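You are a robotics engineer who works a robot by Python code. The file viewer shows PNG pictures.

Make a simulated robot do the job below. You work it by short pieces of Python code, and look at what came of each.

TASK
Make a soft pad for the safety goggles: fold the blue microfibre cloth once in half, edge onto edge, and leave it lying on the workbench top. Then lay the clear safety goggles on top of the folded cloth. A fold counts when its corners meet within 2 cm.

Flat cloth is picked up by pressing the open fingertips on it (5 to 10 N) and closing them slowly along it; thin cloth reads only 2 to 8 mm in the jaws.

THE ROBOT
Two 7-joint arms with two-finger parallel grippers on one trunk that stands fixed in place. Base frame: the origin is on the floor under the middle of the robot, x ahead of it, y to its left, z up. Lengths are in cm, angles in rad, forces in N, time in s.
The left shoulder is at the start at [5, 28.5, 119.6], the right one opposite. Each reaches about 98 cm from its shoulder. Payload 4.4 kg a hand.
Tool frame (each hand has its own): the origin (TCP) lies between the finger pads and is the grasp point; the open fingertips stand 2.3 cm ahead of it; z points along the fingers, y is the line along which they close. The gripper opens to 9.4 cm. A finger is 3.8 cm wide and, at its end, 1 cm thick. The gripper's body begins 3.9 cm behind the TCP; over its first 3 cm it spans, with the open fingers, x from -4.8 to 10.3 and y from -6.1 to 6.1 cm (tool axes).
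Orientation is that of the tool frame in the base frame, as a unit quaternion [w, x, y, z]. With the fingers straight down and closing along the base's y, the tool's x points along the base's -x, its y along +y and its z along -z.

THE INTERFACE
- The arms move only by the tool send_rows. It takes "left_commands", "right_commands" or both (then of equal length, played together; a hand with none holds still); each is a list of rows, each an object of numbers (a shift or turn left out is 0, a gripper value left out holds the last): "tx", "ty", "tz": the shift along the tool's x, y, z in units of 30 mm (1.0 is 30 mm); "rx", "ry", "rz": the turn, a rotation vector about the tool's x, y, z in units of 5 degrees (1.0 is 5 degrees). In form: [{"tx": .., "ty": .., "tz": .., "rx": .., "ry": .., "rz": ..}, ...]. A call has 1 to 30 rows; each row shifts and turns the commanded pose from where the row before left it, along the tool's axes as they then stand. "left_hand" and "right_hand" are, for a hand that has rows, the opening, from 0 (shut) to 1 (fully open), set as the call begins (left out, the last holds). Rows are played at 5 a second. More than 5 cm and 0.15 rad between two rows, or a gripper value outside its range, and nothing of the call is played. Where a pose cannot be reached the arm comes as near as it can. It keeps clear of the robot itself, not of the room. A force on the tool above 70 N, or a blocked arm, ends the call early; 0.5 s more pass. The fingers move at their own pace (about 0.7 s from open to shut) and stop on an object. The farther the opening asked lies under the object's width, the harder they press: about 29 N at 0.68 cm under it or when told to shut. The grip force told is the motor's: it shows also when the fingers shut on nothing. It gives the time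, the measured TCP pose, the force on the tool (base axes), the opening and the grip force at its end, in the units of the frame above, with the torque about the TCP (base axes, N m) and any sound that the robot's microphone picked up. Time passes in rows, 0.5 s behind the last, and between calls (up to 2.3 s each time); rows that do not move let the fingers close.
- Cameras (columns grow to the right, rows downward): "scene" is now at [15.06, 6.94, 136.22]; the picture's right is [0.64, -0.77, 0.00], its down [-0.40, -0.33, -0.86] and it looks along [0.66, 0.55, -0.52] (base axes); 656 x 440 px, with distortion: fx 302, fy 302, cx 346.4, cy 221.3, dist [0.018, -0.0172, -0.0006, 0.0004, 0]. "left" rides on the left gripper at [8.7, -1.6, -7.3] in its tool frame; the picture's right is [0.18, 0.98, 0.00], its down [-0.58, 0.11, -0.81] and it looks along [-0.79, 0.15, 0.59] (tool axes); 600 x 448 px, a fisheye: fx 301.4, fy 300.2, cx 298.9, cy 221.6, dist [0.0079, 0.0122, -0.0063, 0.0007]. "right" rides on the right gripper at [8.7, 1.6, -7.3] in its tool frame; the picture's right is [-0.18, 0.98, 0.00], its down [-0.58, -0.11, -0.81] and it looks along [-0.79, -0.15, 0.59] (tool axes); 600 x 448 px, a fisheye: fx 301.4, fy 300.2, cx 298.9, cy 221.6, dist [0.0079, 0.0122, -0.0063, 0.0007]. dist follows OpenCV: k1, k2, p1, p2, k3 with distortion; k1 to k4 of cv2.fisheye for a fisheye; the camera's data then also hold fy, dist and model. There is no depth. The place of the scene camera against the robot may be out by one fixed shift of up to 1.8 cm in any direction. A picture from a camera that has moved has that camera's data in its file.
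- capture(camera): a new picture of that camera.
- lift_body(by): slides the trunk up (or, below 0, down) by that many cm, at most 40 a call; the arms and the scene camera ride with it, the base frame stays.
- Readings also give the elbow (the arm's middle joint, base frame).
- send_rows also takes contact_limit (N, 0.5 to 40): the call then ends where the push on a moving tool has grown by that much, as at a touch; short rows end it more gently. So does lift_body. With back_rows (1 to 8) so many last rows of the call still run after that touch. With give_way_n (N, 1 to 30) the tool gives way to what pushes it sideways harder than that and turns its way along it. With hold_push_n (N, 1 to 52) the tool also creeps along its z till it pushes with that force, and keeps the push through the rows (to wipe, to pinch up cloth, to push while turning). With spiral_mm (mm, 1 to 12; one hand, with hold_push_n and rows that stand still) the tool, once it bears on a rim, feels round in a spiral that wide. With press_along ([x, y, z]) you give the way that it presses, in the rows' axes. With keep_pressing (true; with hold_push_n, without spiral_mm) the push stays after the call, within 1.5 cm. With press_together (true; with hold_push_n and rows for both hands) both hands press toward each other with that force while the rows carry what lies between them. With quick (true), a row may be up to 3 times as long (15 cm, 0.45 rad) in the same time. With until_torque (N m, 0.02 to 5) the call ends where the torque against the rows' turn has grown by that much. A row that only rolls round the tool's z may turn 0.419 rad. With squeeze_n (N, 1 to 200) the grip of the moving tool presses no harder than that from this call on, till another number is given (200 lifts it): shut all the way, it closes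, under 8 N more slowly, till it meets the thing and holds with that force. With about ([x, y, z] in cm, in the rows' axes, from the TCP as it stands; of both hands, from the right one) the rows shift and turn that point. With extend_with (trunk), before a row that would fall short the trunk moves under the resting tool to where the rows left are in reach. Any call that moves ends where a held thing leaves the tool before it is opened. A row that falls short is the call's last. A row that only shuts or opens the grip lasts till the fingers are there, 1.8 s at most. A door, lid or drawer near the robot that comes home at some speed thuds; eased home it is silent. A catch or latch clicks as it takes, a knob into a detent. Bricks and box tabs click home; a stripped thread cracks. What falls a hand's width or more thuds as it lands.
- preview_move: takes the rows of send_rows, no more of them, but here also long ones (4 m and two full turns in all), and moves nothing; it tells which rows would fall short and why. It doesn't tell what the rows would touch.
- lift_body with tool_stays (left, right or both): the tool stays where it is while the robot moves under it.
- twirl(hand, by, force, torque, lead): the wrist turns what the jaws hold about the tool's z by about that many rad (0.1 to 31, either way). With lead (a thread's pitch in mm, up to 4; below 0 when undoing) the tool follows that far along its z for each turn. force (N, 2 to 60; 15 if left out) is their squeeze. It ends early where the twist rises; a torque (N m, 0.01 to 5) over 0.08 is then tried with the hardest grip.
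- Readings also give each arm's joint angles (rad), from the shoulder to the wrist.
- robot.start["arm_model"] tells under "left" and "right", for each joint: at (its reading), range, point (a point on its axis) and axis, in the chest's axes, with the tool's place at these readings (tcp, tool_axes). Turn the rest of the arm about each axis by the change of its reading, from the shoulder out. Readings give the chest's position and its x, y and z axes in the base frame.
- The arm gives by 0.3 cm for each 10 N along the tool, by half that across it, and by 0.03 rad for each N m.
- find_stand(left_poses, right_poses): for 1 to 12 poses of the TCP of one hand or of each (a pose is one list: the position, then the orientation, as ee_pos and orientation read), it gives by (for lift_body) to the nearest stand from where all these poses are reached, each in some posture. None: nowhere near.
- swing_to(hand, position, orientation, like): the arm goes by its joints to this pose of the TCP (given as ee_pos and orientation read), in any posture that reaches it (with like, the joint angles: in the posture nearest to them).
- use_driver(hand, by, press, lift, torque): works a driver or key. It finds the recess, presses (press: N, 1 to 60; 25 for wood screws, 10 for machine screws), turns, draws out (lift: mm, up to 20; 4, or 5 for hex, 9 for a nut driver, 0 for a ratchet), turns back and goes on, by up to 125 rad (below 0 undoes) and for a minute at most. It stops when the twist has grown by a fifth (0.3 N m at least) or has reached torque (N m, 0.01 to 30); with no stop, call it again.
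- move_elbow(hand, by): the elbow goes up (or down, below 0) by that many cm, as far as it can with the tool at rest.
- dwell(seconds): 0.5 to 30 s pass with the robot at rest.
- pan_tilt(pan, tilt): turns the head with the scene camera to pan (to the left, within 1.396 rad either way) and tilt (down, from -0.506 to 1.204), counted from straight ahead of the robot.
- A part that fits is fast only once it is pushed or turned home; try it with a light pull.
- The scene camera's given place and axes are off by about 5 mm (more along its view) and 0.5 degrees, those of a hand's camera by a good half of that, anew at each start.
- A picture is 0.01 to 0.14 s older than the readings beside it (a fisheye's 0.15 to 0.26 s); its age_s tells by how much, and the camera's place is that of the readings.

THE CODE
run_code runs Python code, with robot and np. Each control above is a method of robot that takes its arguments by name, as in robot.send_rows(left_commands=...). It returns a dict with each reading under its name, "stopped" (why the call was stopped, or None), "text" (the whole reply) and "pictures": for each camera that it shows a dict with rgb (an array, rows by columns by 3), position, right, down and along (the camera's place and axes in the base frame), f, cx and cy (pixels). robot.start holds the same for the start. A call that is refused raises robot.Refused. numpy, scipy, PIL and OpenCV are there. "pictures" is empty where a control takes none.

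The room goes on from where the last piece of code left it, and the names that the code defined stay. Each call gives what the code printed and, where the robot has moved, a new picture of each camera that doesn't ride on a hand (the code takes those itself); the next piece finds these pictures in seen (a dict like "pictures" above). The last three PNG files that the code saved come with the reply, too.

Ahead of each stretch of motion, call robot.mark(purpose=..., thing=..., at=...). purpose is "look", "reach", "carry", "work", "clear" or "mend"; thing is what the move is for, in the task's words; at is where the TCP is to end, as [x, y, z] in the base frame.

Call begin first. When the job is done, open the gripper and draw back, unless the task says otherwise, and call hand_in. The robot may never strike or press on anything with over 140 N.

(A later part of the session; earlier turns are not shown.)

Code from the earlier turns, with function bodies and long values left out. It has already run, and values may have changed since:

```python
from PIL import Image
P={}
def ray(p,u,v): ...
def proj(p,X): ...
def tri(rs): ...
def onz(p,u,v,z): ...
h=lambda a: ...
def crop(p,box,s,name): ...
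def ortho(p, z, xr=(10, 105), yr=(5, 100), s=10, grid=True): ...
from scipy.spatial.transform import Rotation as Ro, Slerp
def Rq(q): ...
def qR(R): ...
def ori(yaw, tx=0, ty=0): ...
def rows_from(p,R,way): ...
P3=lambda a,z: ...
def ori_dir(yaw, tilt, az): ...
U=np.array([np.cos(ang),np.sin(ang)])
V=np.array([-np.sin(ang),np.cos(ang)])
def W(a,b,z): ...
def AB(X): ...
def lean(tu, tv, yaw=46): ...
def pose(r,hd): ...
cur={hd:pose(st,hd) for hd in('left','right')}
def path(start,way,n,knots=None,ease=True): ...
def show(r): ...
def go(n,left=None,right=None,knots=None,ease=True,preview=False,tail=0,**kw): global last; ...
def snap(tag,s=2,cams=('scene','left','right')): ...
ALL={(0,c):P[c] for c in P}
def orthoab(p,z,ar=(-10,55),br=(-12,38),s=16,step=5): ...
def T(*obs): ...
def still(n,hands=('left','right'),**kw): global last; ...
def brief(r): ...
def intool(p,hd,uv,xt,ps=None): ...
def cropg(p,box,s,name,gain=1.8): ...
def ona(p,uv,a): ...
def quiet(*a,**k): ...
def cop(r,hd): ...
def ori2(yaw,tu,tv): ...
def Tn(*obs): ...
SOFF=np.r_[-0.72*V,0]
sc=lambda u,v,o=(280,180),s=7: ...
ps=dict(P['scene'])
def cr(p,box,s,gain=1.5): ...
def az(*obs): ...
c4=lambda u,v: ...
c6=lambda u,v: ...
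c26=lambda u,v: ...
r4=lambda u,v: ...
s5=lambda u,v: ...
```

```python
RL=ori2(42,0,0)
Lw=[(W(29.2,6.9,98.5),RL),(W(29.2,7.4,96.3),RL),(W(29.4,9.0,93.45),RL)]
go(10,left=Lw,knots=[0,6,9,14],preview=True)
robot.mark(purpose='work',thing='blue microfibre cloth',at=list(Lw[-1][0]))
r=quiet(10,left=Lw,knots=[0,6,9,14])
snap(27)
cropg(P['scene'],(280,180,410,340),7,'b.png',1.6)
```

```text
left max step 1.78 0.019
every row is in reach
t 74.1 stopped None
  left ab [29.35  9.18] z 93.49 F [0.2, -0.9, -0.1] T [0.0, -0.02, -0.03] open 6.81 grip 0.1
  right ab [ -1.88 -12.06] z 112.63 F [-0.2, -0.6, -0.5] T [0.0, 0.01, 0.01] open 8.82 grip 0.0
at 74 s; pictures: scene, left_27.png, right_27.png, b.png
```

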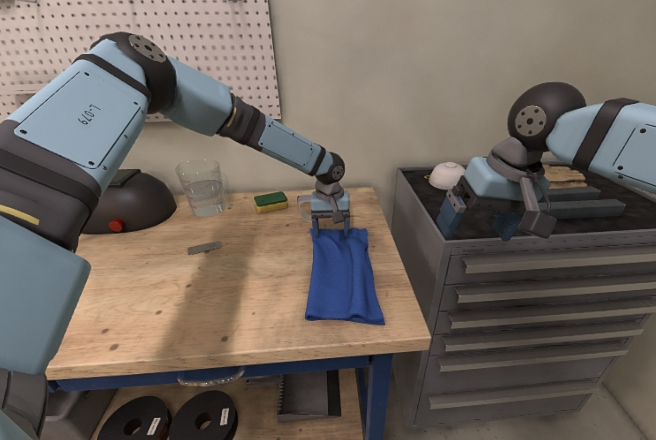

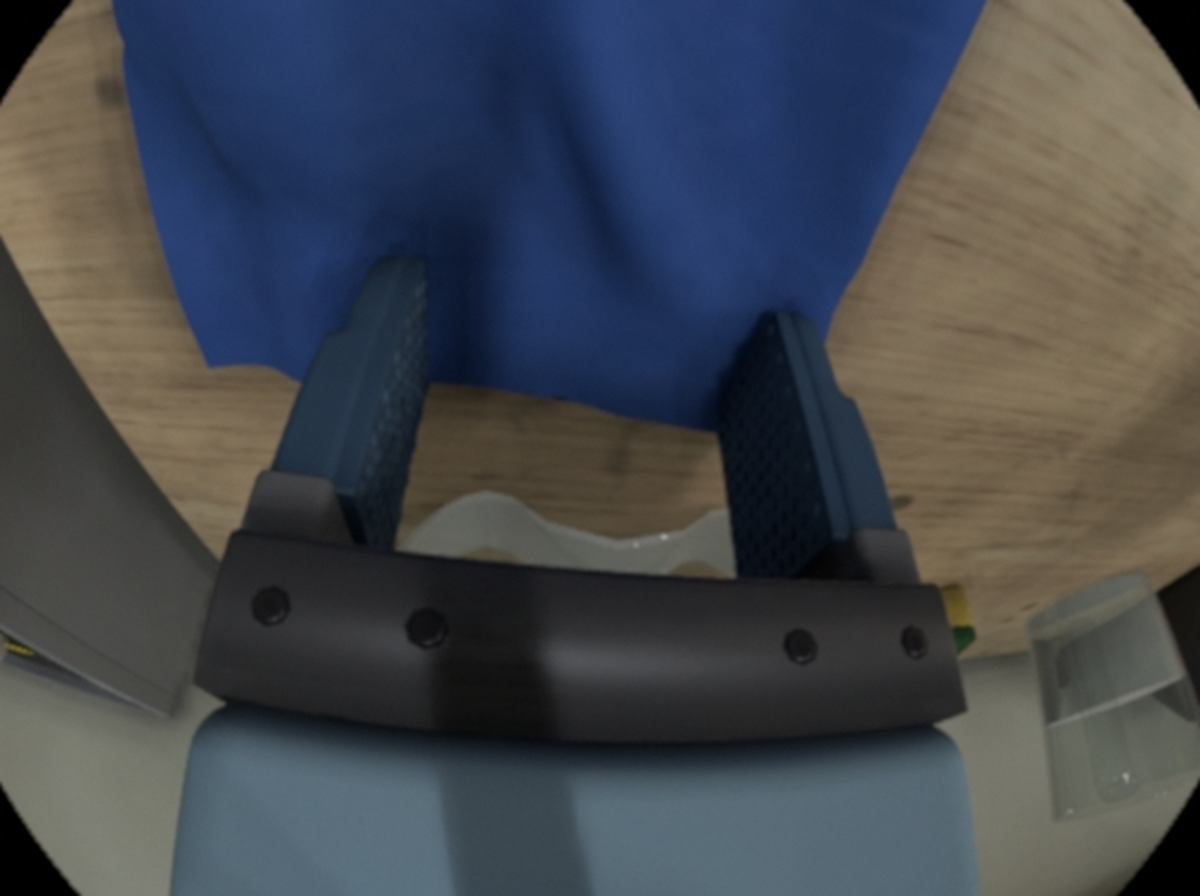

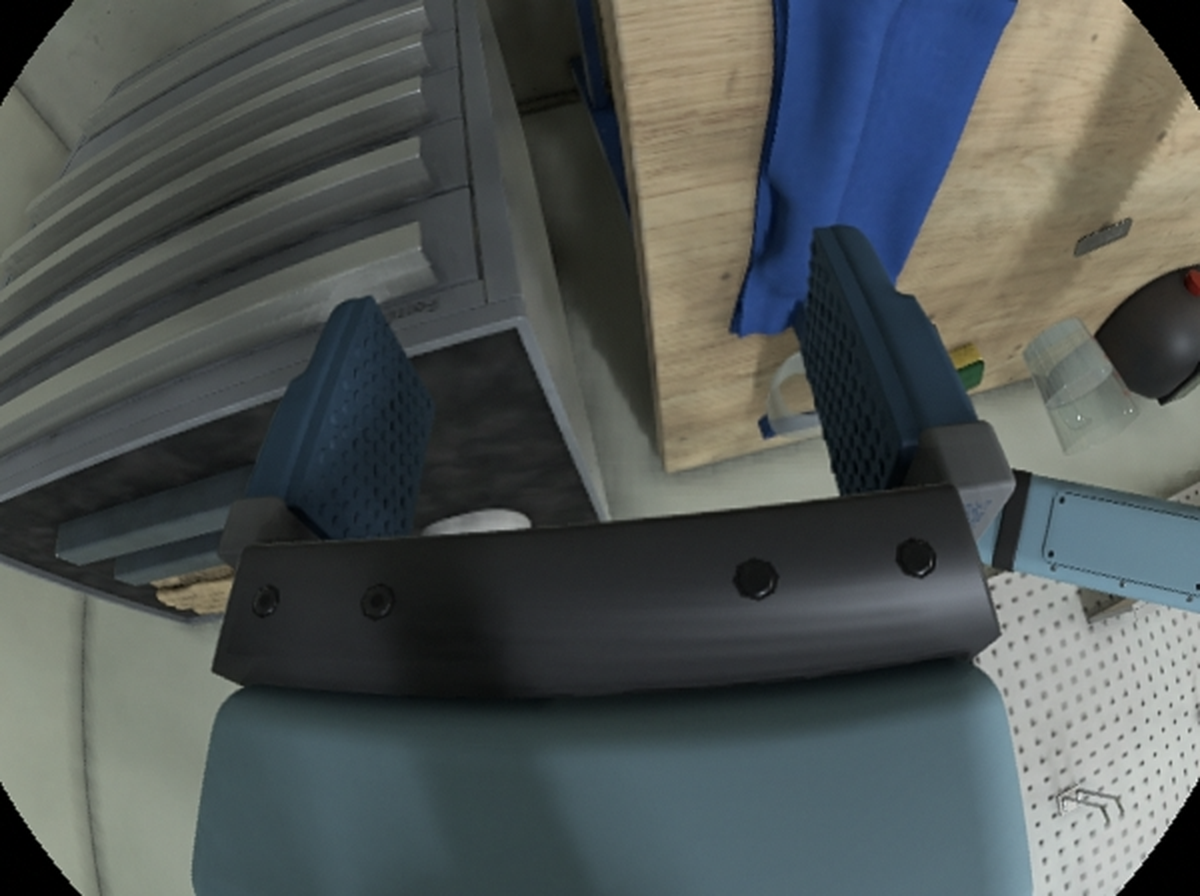

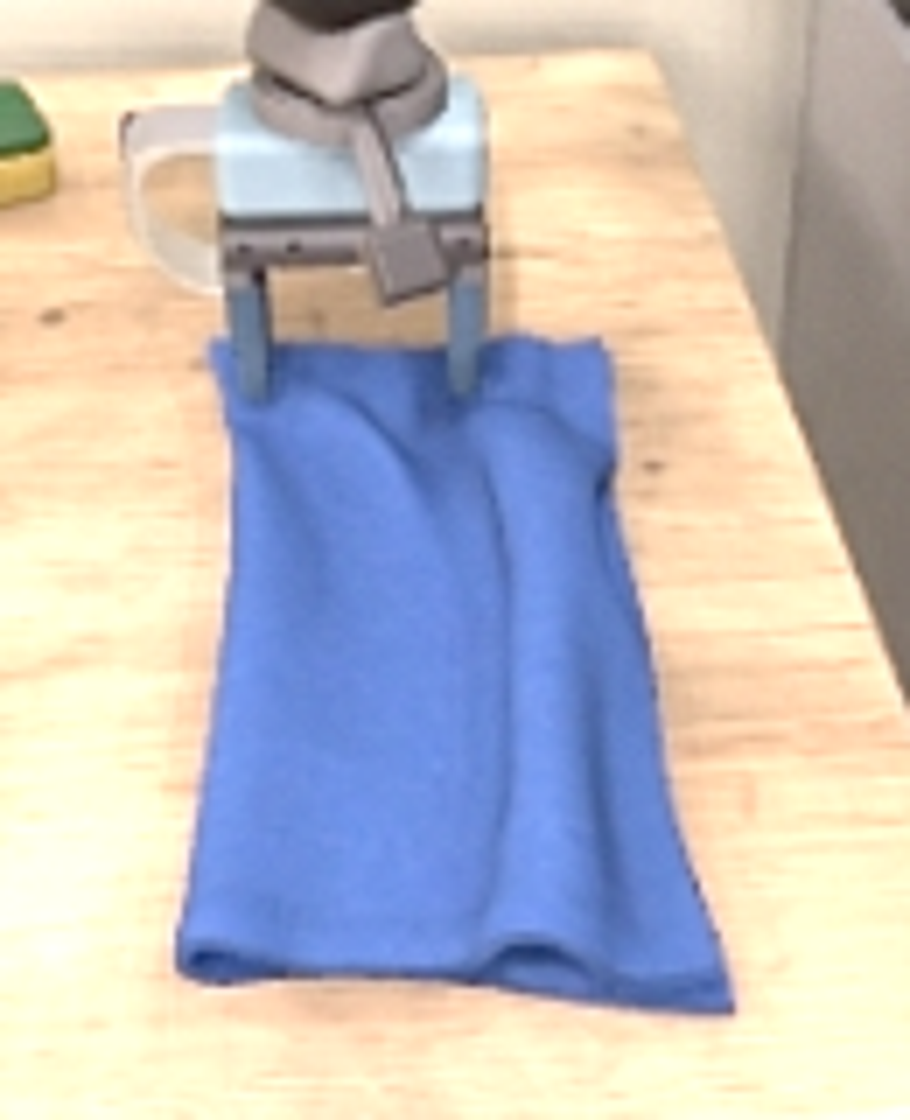

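```python
RG=ori2(-44,0,0)
Lw=[(W(29.4,9.2,97),ori2(38,0,0)),(W(31.5,9.6,102),ori2(10,0,0)),(W(38.9,10.45,103),RG)]
kn=[0,4,12,27]
go(16,left=Lw,knots=kn,preview=True)
robot.mark(purpose='reach',thing='clear safety goggles',at=list(W(38.9,10.45,96.3)))
r=go(16,left=Lw,knots=kn,left_hand=0.78)
snap(28)
cropg(P['scene'],(280,180,410,340),7,'b.png',1.6)
```

```text
left max step 1.61 0.156
every row is in reach
Traceback (most recent call last):
  File "code46", line 7, in <module>
    r=go(16,left=Lw,knots=kn,left_hand=0.78)
  File "code7", line 35, in go
    r=robot.send_rows(**args,**kw); last=r
Refused: row 7 steps farther than a row can; nothing moved
at 74 s; pictures: scene
```

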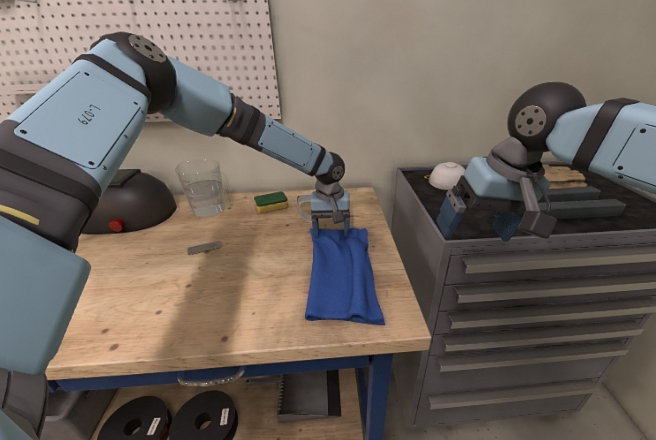

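```python
r=go(18,left=Lw,knots=kn)
snap(28)
cropg(P['scene'],(280,180,410,340),7,'b.png',1.6)
```

```text
stopped None
time_s 78.0
left_ee_pos [70.99, 60.92, 103.03]
left_orientation [-0.002, 0.374, 0.927, 0.001]
left_contact_force [-0.8, 0.6, -0.5]
left_torque [-0.01, 0.02, 0.02]
left_opening 6.81
left_grip_force 0.2
left_joint angles [-1.166, 2.304, 0.721, 1.026, 2.096, -1.279, -0.775]
left_elbow [32.57, 58.85, 129.87]
right_ee_pos [58.68, 16.12, 112.62]
right_orientation [0.061, -0.394, 0.91, 0.118]
right_contact_force [0.5, 0.1, -0.7]
right_torque [-0.03, -0.01, -0.01]
right_opening 8.82
right_grip_force 0.1
right_joint angles [1.681, -0.007, -1.51, 1.311, -1.433, 1.395, -2.634]
right_elbow [46.71, -26.35, 124.46]
left joints allow a turn about the tool's z of [2.094, -4.014]
trunk travel left (down, up) [-27.5, 28.9]
chest position [-0.06, 0.05, 119.65]
left ab [38.91 10.2 ]
right ab [ -1.87 -12.07]
at 78 s; pictures: scene, left_28.png, right_28.png, b.png
```

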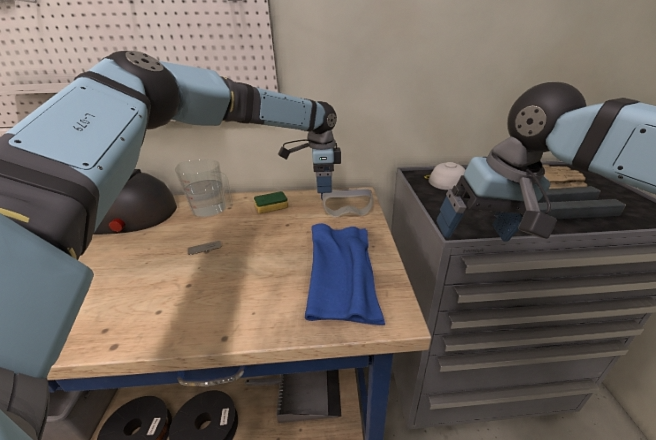

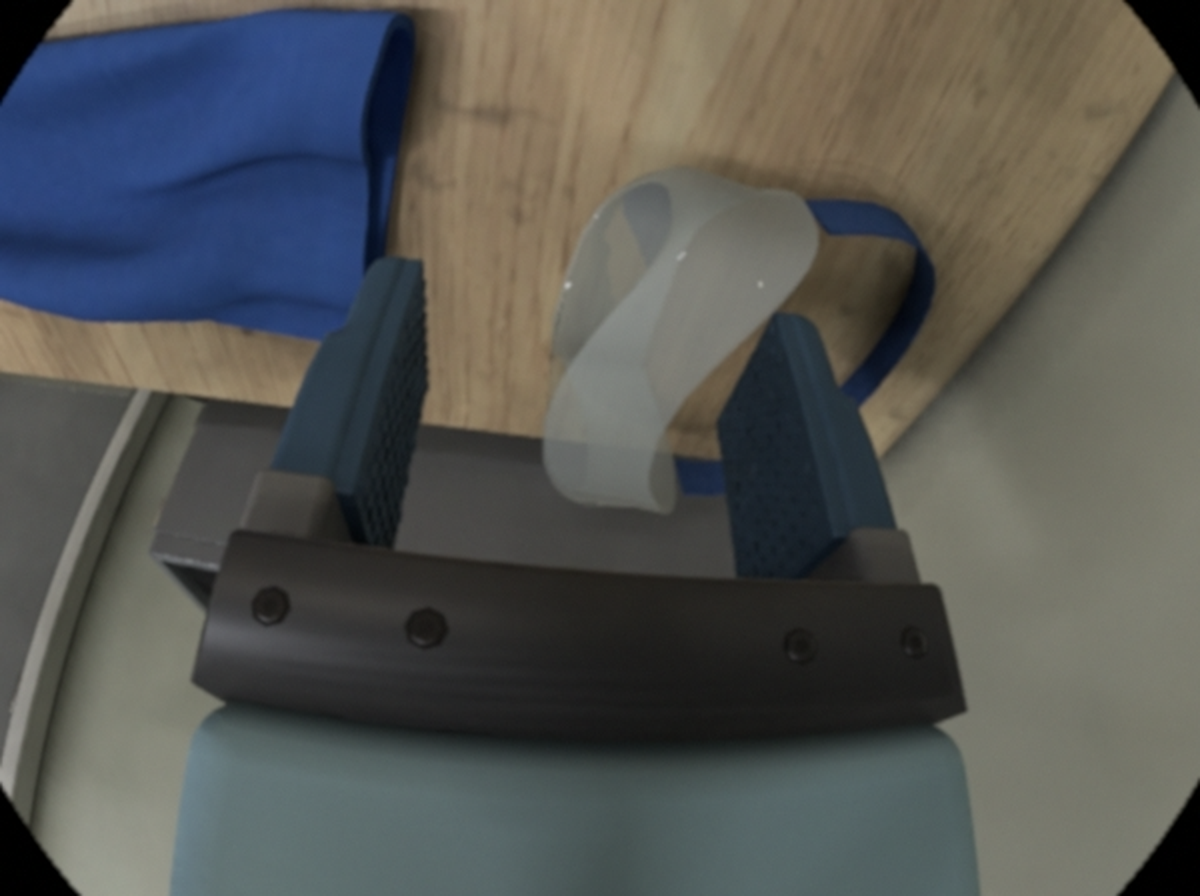

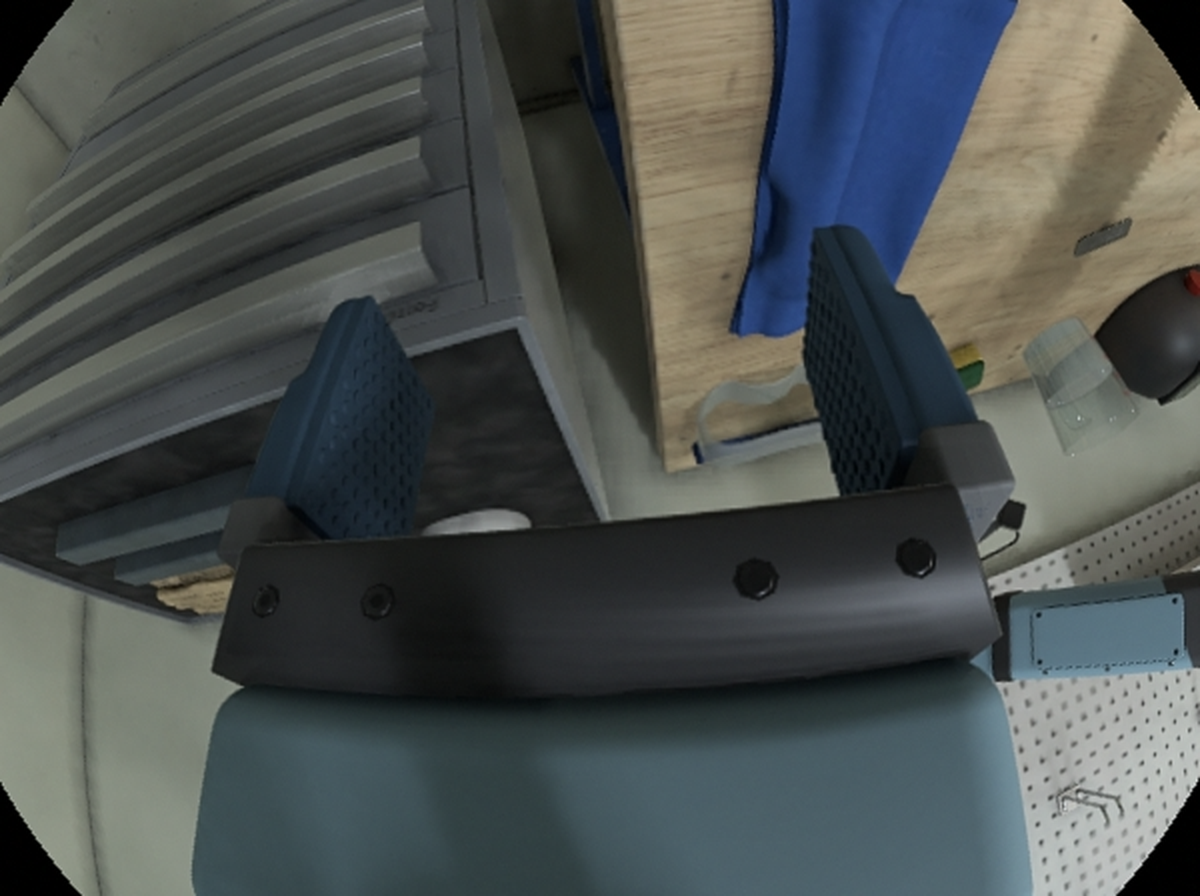

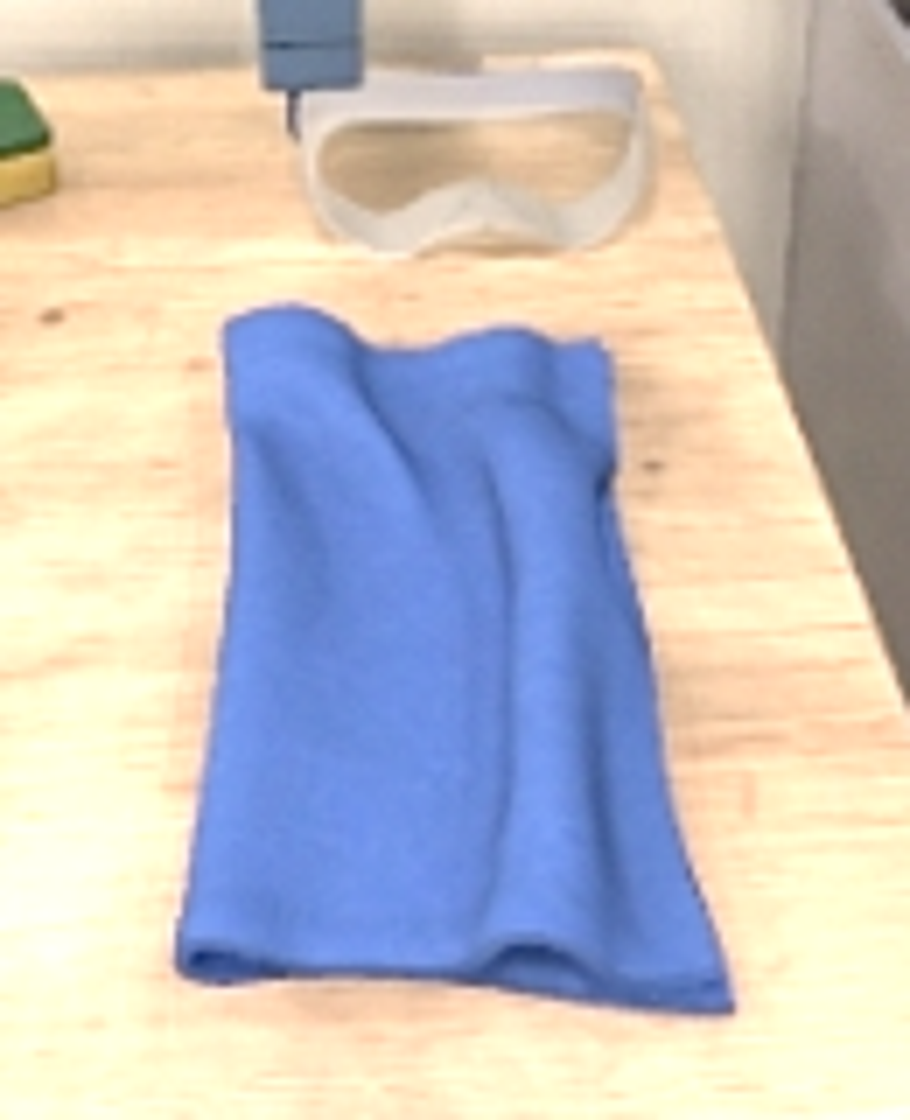

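```python
print(r['text'])
snap(29)
print(np.abs(ALL[(29,'left')]['rgb'].astype(float)-ALL[(28,'left')]['rgb']).mean())
Image.fromarray(np.vstack([cr(ALL[(29,'right')],(330,175,440,240),10),cr(ALL[(29,'scene')],(290,175,400,230),10,1.3)])).save('b.png')
Image.fromarray(cr(ALL[(29,'left')],(250,70,480,270),5)).save('a.png')
Image.fromarray(np.hstack([orthoab(P['left'],z,ar=(25,62),br=(-12,20),s=20) for z in (90.4,97.3)])).save('c.png')
```

```text
time_s: 78.0
left_ee_pos: [70.99, 60.92, 103.03]
left_orientation: [-0.002, 0.374, 0.927, 0.001]
left_contact_force: [-0.8, 0.6, -0.5]
left_torque: [-0.01, 0.02, 0.02]
left_opening: 6.81
left_grip_force: 0.2
left_joint angles: [-1.166, 2.304, 0.721, 1.026, 2.096, -1.279, -0.775]
left_elbow: [32.57, 58.85, 129.87]
right_ee_pos: [58.68, 16.12, 112.62]
right_orientation: [0.061, -0.394, 0.91, 0.118]
right_contact_force: [0.5, 0.1, -0.7]
right_torque: [-0.03, -0.01, -0.01]
right_opening: 8.82
right_grip_force: 0.1
right_joint angles: [1.681, -0.007, -1.51, 1.311, -1.433, 1.395, -2.634]
right_elbow: [46.71, -26.35, 124.46]
left joints allow a turn about the tool's z of: [2.094, -4.014]
trunk travel left (down, up): [-27.5, 28.9]
chest position: [-0.06, 0.05, 119.65]
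chest axes: [[1.0, 0.0, -0.0001], [0.0, 1.0, -0.0001], [0.0001, 0.0001, 1.0]]
head pan, tilt: [0.695, 0.545]
8.589490327380952
at 78 s; pictures: b.png, a.png, c.png
```

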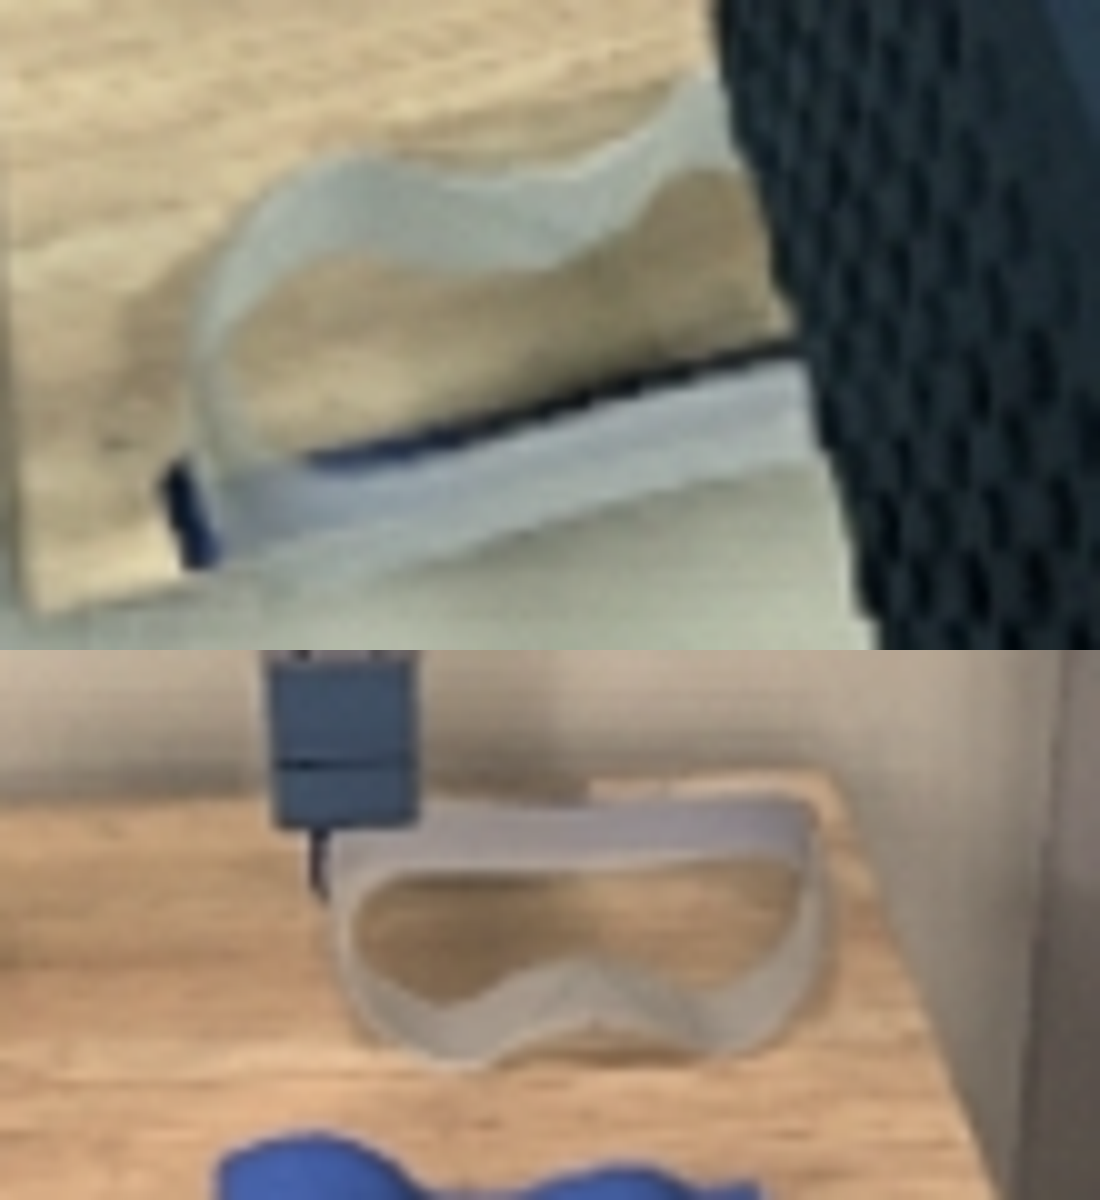

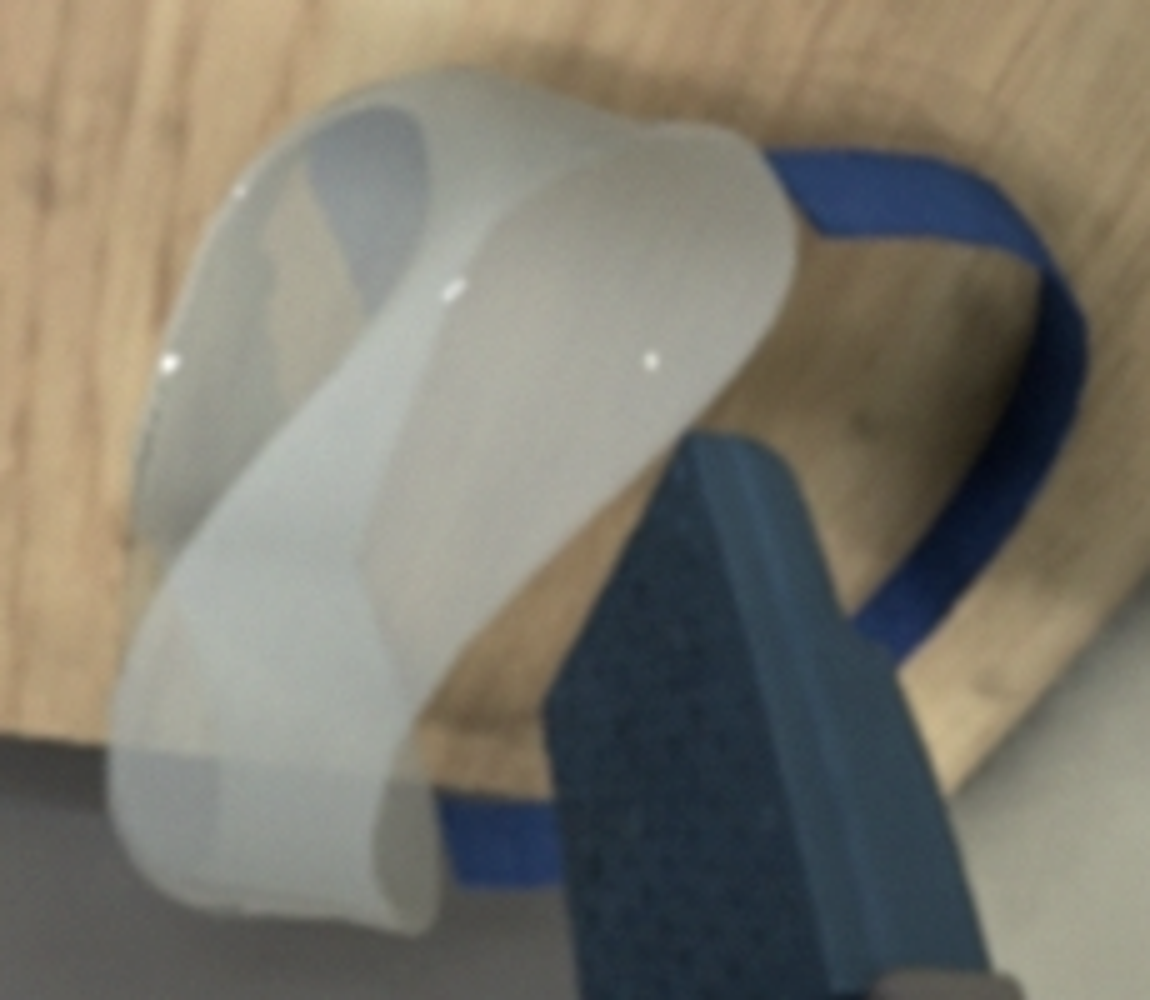

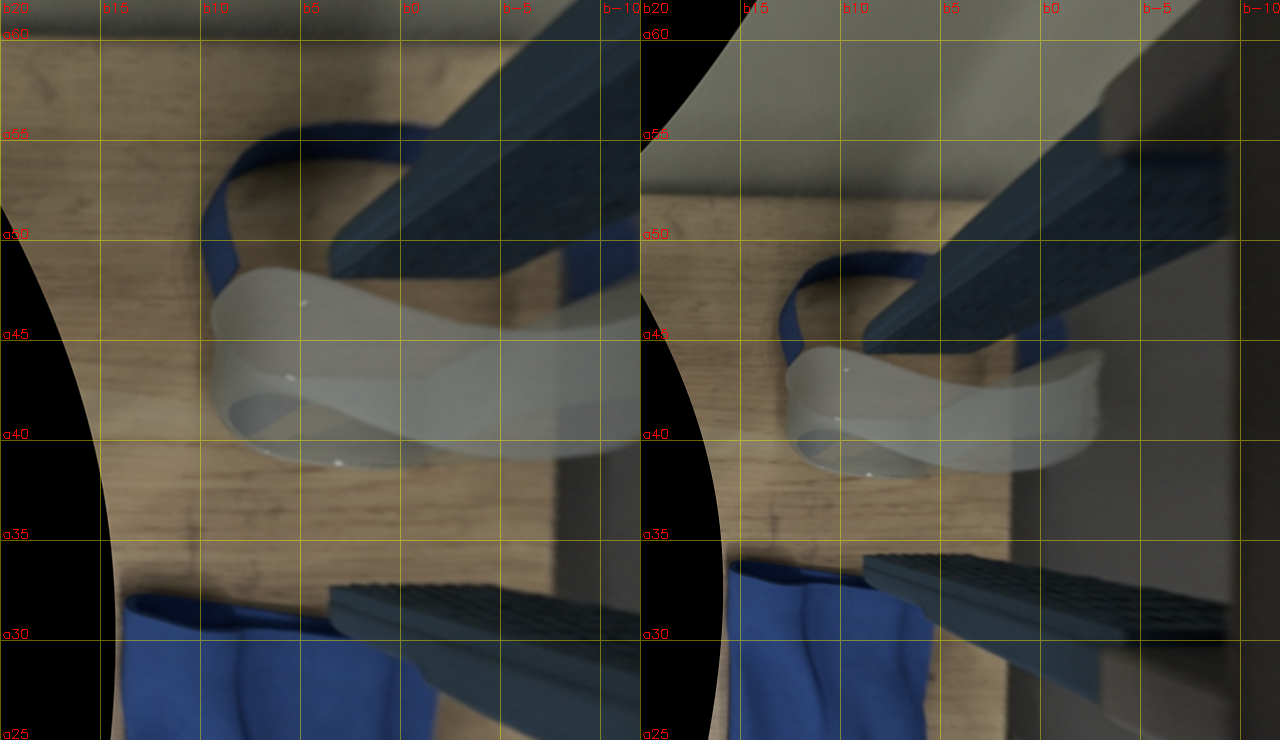

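```python
s29=lambda u,v:(290+(u+.5)/10-.5,175+(v-650+.5)/10-.5)
r29=lambda u,v:(330+(u+.5)/10-.5,175+(v+.5)/10-.5)
ps=dict(P['scene']); ps['position']=ps['position']+SOFF
p5=dict(ALL[(5,'scene')]); p5['position']=p5['position']+SOFF
for nm,old,new,z in [('lobeL',s5(410,1066),s29(455,1068),90.3),('lobeR',s5(685,1058),s29(722,1056),90.3),('nose',s5(545,1020),s29(595,1018),92.2),('topfront',s5(535,860),s29(590,868),97.06),('topback',s5(535,790),s29(590,808),97.58)]:
    print(nm,AB(onz(p5,*old,z)),AB(onz(ps,*new,z)))
print(Tn((29,'scene',s29(722,1056)),(29,'right',r29(350,155))))
Lw=[(W(39.9,5.5,102.6),RG),(W(40.4,3.7,100.9),RG)]
robot.mark(purpose='reach',thing='clear safety goggles',at=list(W(40.4,3.7,96.3)))
r=quiet(6,left=Lw,left_hand=0.85)
snap(30,cams=('left',))
Image.fromarray(orthoab(P['left'],97.3,ar=(28,54),br=(-8,16),s=30)).save('c.png')
```

```text
lobeL [37.89 14.55] [40.24  7.15]
lobeR [37.48  6.48] [40.09 -1.  ]
nose [36.88 10.56] [39.5   2.98]
topfront [37.53 10.63] [39.78  3.11]
topback [40.97 10.46] [42.73  2.78]
(array([38.2 , -0.68, 91.13]), [0.24, 0.24])
t 79.4 stopped None
  left ab [39.96  5.06] z 102.28 F [0.2, 1.0, 0.6] T [-0.04, 0.0, 0.0] open 7.97 grip 0.1
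  right ab [ -1.81 -11.96] z 112.41 F [0.4, -0.6, -0.2] T [0.0, 0.01, -0.04] open 8.82 grip 0.1
at 79 s; pictures: scene, left_30.png, c.png
```

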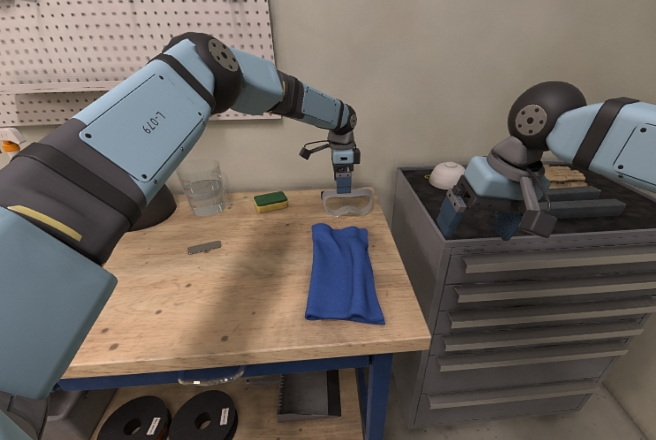

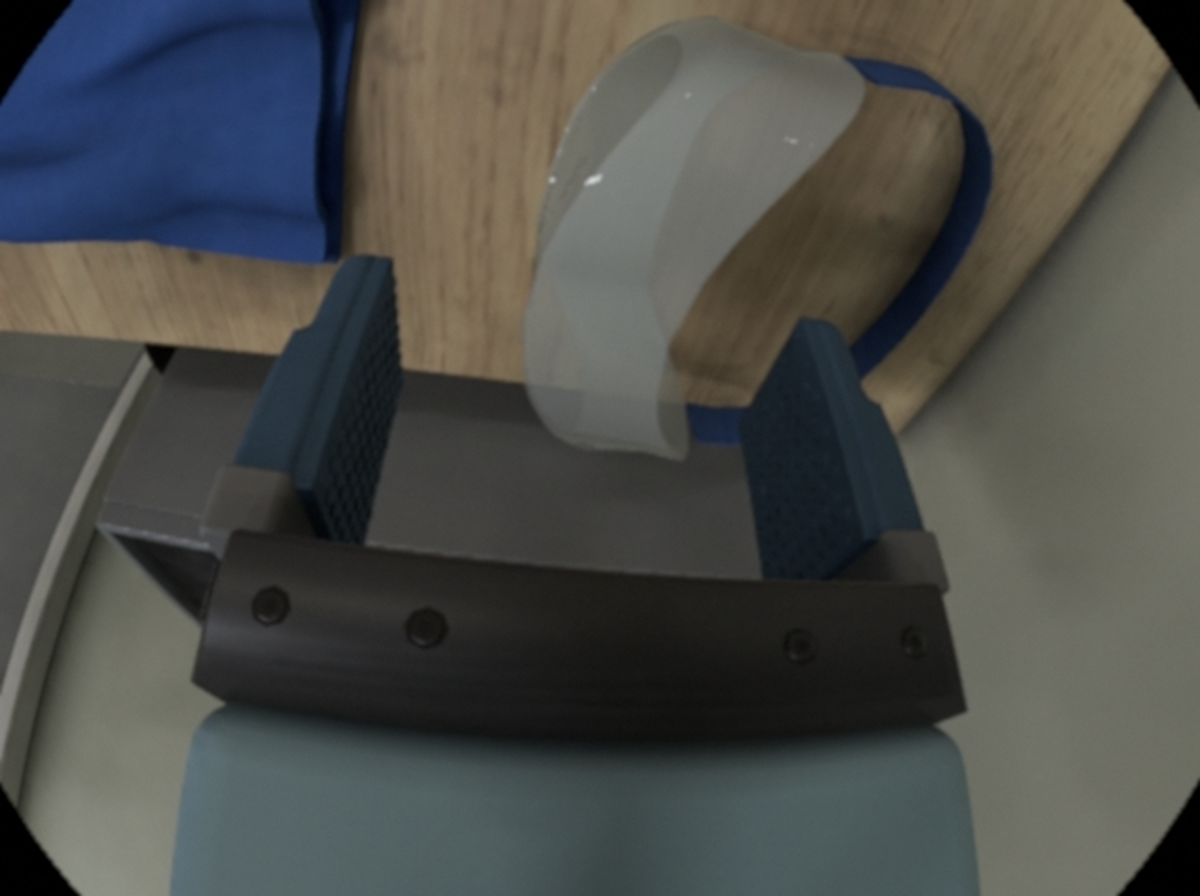

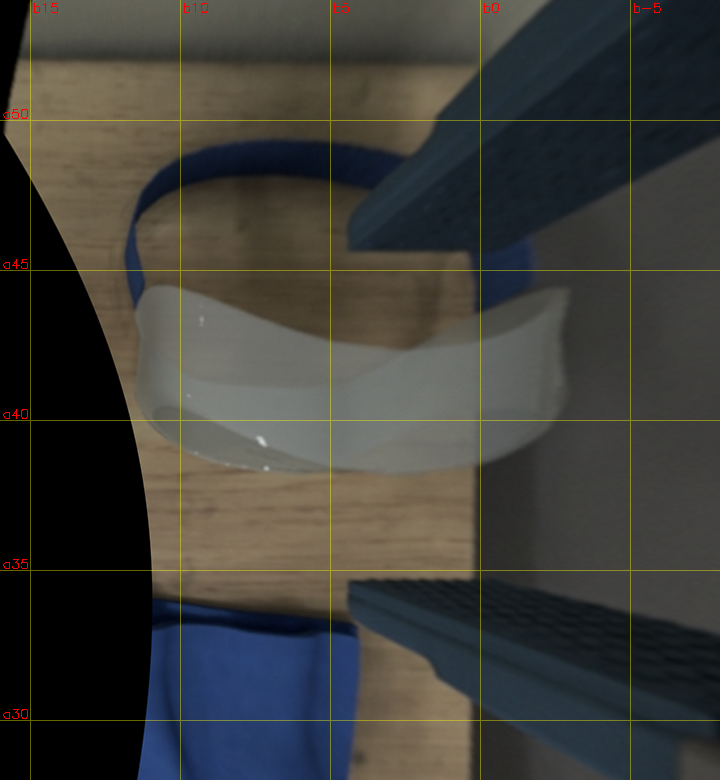

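```python
print(r['text'])
q=robot.capture(camera='left'); print(q['text']); print({k:v for k,v in q.items() if k not in('pictures','text')})
p=q['pictures']['left']; print(AB(p['position']),p['position'][2], AB(P['left']['position']))
print(robot.preview_move(left_commands=rows_from(*cur['left'],[(W(40.4,3.3,100.5),RG),(W(40.4,3.3,96.3),RG)]))['text'])
```

```text
time_s: 79.4
left_ee_pos: [75.42, 58.11, 102.28]
left_orientation: [-0.002, 0.374, 0.927, 0.001]
left_contact_force: [0.2, 1.0, 0.6]
left_torque: [-0.04, 0.0, 0.0]
left_opening: 7.97
left_grip_force: 0.1
left_joint angles: [-1.169, 2.557, 0.361, 0.846, 2.534, -1.19, -0.922]
left_elbow: [38.26, 51.03, 132.08]
left hand out of reach, approached as far as the arm can: row 5 (row 5: joint 1, 2 at its end (1 is at the shoulder); short by 1.0 cm and 0.0 rad)
right_ee_pos: [58.64, 16.24, 112.41]
right_orientation: [0.061, -0.394, 0.91, 0.118]
right_contact_force: [0.4, -0.6, -0.2]
right_torque: [0.0, 0.01, -0.04]
right_opening: 8.82
right_grip_force: 0.1
right_joint angles: [1.682, -0.007, -1.508, 1.311, -1.433, 1.396, -2.634]
right_elbow: [46.71, -26.35, 124.46]
left joints allow a turn about the tool's z of: [2.094, -3.84]
trunk travel left (down, up): [-27.5, 28.9]
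chest position: [0.05, 0.14, 119.67]
chest axes: [[1.0, -0.0001, 0.0001], [0.0001, 1.0, -0.0005], [-0.0001, 0.0005, 1.0]]
head pan, tilt: [0.695, 0.545]
taken
{'stopped': None, 'taken': ''}
[38.18 13.82] 109.5 [38.18 13.82]
left hand would fall short: row 1, 2 (row 1: joint 1, 2 at its end (1 is at the shoulder); short by 2.4 cm and 0.0 rad; another posture of the arm reaches the last pose; with extend_with the robot looks for a place from which the rows are in reach)
at 79 s; pictures: scene
```

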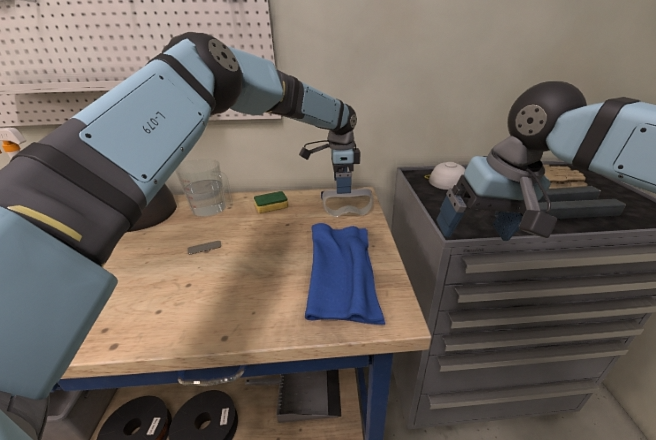

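```python
robot.mark(purpose='reach',thing='clear safety goggles',at=list(W(40.4,3.4,96.3)))
r=robot.lift_body(by=-9,tool_stays='left')
for hd in cur: cur[hd]=pose(r,hd)
print(r['text']); brief(r)
RP=ori2(-48.5,0,0)
print(robot.preview_move(left_commands=rows_from(*cur['left'],[(W(40.4,3.4,100.5),RG),(W(40.4,3.4,96.3),RG),(W(40,3.6,103),RG),(W(25,6,104),RG),(W(10,8,102),RP),(W(10,8,97),RP),(W(10,8,110),RP)]))['text'])
snap(31,cams=('left',))
Image.fromarray(orthoab(P['left'],97.3,ar=(28,54),br=(-8,16),s=30)).save('c.png')
```

```text
time_s: 81.3
left_ee_pos: [75.36, 58.05, 102.49]
left_orientation: [0.0, 0.374, 0.928, 0.001]
left_contact_force: [0.5, -0.6, -0.7]
left_torque: [0.04, 0.02, 0.01]
left_opening: 7.97
left_grip_force: 0.1
left_joint angles: [-1.058, 2.559, 0.382, 0.824, 2.503, -1.328, -0.916]
left_elbow: [36.68, 50.9, 126.26]
right_ee_pos: [58.57, 16.06, 103.65]
right_orientation: [0.061, -0.394, 0.91, 0.118]
right_contact_force: [-0.3, 0.1, -0.5]
right_torque: [0.02, 0.01, 0.0]
right_opening: 8.82
right_grip_force: 0.1
right_joint angles: [1.676, -0.007, -1.503, 1.312, -1.44, 1.4, -2.634]
right_elbow: [46.6, -26.22, 115.57]
trunk travel left (down, up): [-18.5, 37.9]
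chest position: [0.0, -0.12, 110.9]
chest axes: [[1.0, 0.0, 0.0001], [0.0, 1.0, 0.0], [-0.0001, 0.0, 1.0]]
head pan, tilt: [0.695, 0.545]
t 81.3 stopped None
  left ab [39.88  5.06] z 102.49 F [0.5, -0.6, -0.7] T [0.04, 0.02, 0.01] open 7.97 grip 0.1
  right ab [ -1.99 -12.03] z 103.65 F [-0.3, 0.1, -0.5] T [0.02, 0.01, 0.0] open 8.82 grip 0.1
left hand would fall short: row 2 (row 2: joint 1, 2 at its end (1 is at the shoulder); short by 1.1 cm and 0.0 rad; another posture of the arm reaches the last pose; with extend_with the robot looks for a place from which the rows are in reach)
at 81 s; pictures: scene, left_31.png, c.png
```

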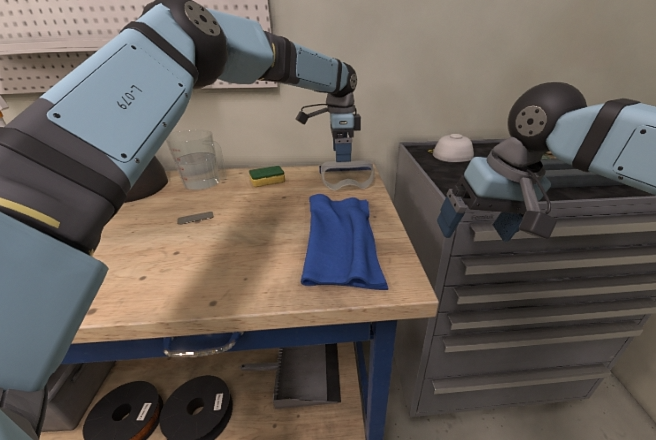

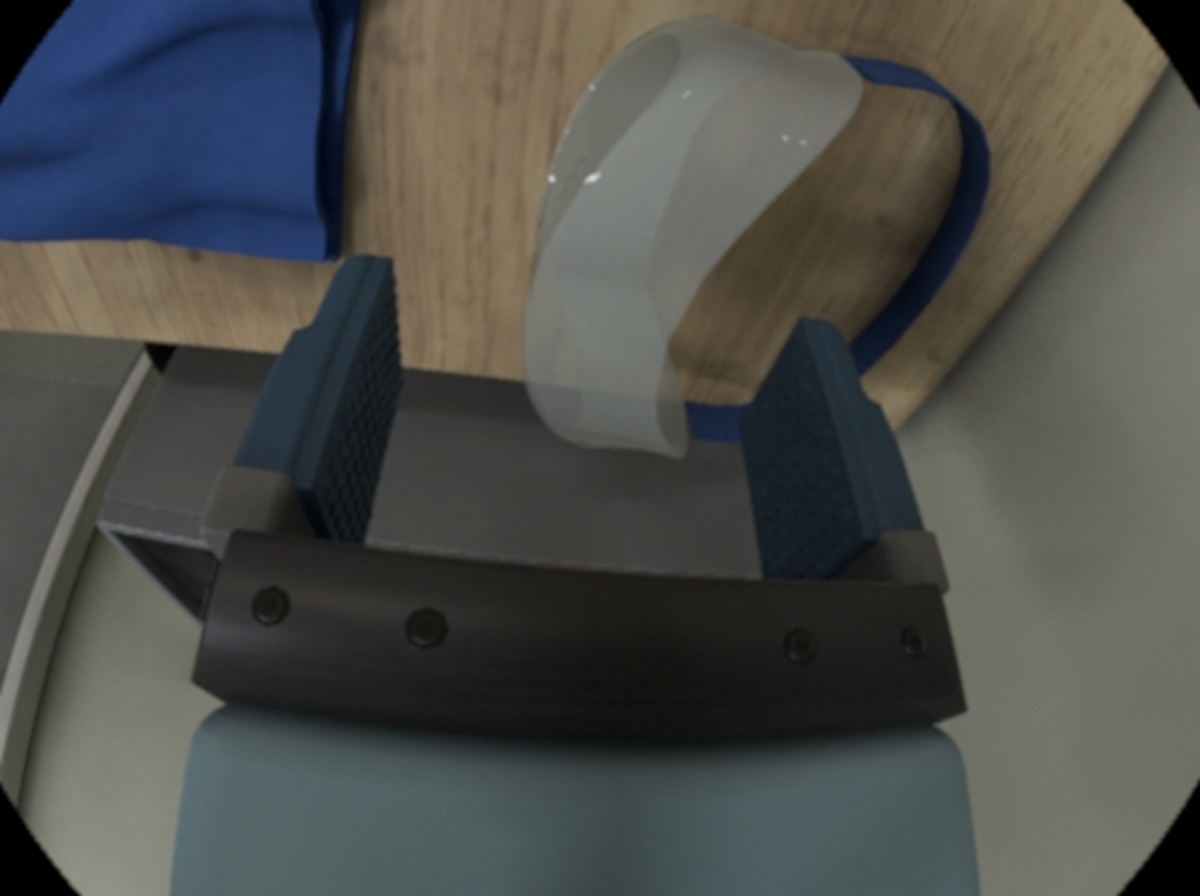

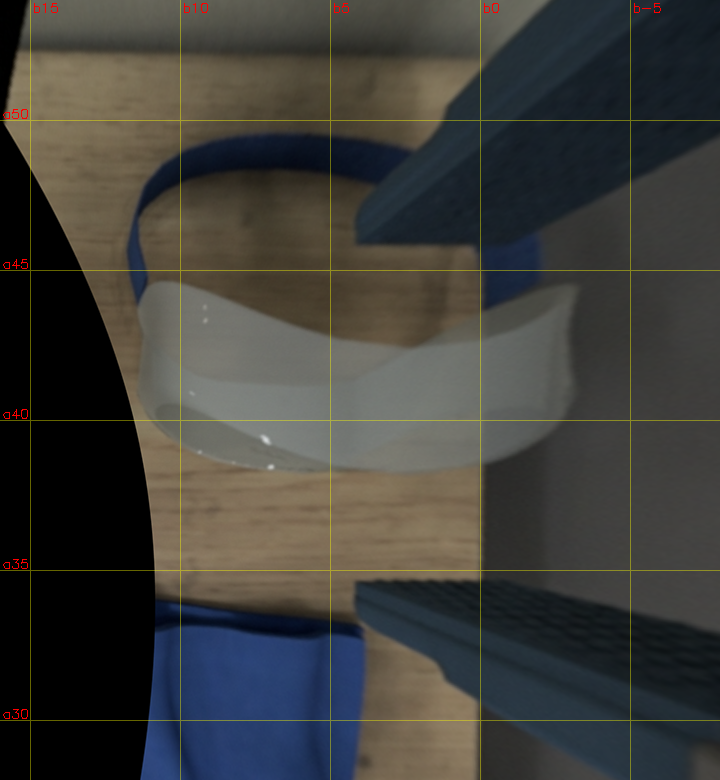

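```python
for tu in (8,12,16):
    RG=ori2(-44,tu,0); RP=Ro.from_euler('z',-4.5,degrees=True)*RG
    print(tu,RG.apply([0,0,1]),robot.preview_move(left_commands=rows_from(*cur['left'],[(W(40.3,4.0,100.5),RG),(W(40.3,3.3,96.3),RG),(W(40,3.6,103),RG),(W(25,6,104),RG),(W(10,8,102),RP),(W(10,8,97),RP),(W(10,8,110),RP)]))['text'])
```

```text
8 [ 0.1  -0.1  -0.99] every row is in reach
12 [ 0.15 -0.14 -0.98] every row is in reach
16 [ 0.2  -0.19 -0.96] every row is in reach
at 81 s; pictures: scene
```

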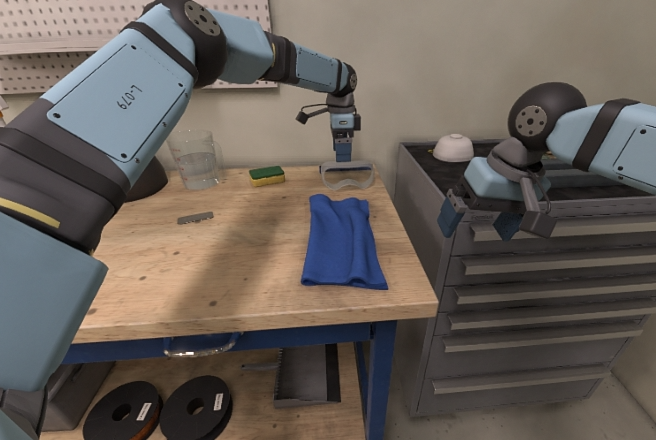

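```python
RG=ori2(-44,12,0); RP=Ro.from_euler('z',-4.5,degrees=True)*RG
Lw=[(W(40.3,4.1,100.3),ori2(-44,9,0)),(W(40.3,3.2,96.3),RG)]
go(8,left=Lw,preview=True)
robot.mark(purpose='reach',thing='clear safety goggles',at=list(Lw[-1][0]))
r=quiet(8,left=Lw); print([l for l in r['text'].split('\n') if 'reach' in l or 'sound' in l])
snap(32,cams=('left',))
```

```text
left max step 1.2 0.048
every row is in reach
t 83.3 stopped None
  left ab [40.5   3.27] z 96.07 F [0.4, -0.5, -0.2] T [-0.02, 0.01, -0.03] open 7.97 grip 0.0
  right ab [ -1.97 -12.02] z 103.6 F [-0.4, -0.1, -0.4] T [0.0, 0.0, 0.02] open 8.82 grip 0.1
[]
at 83 s; pictures: scene, left_32.png
```

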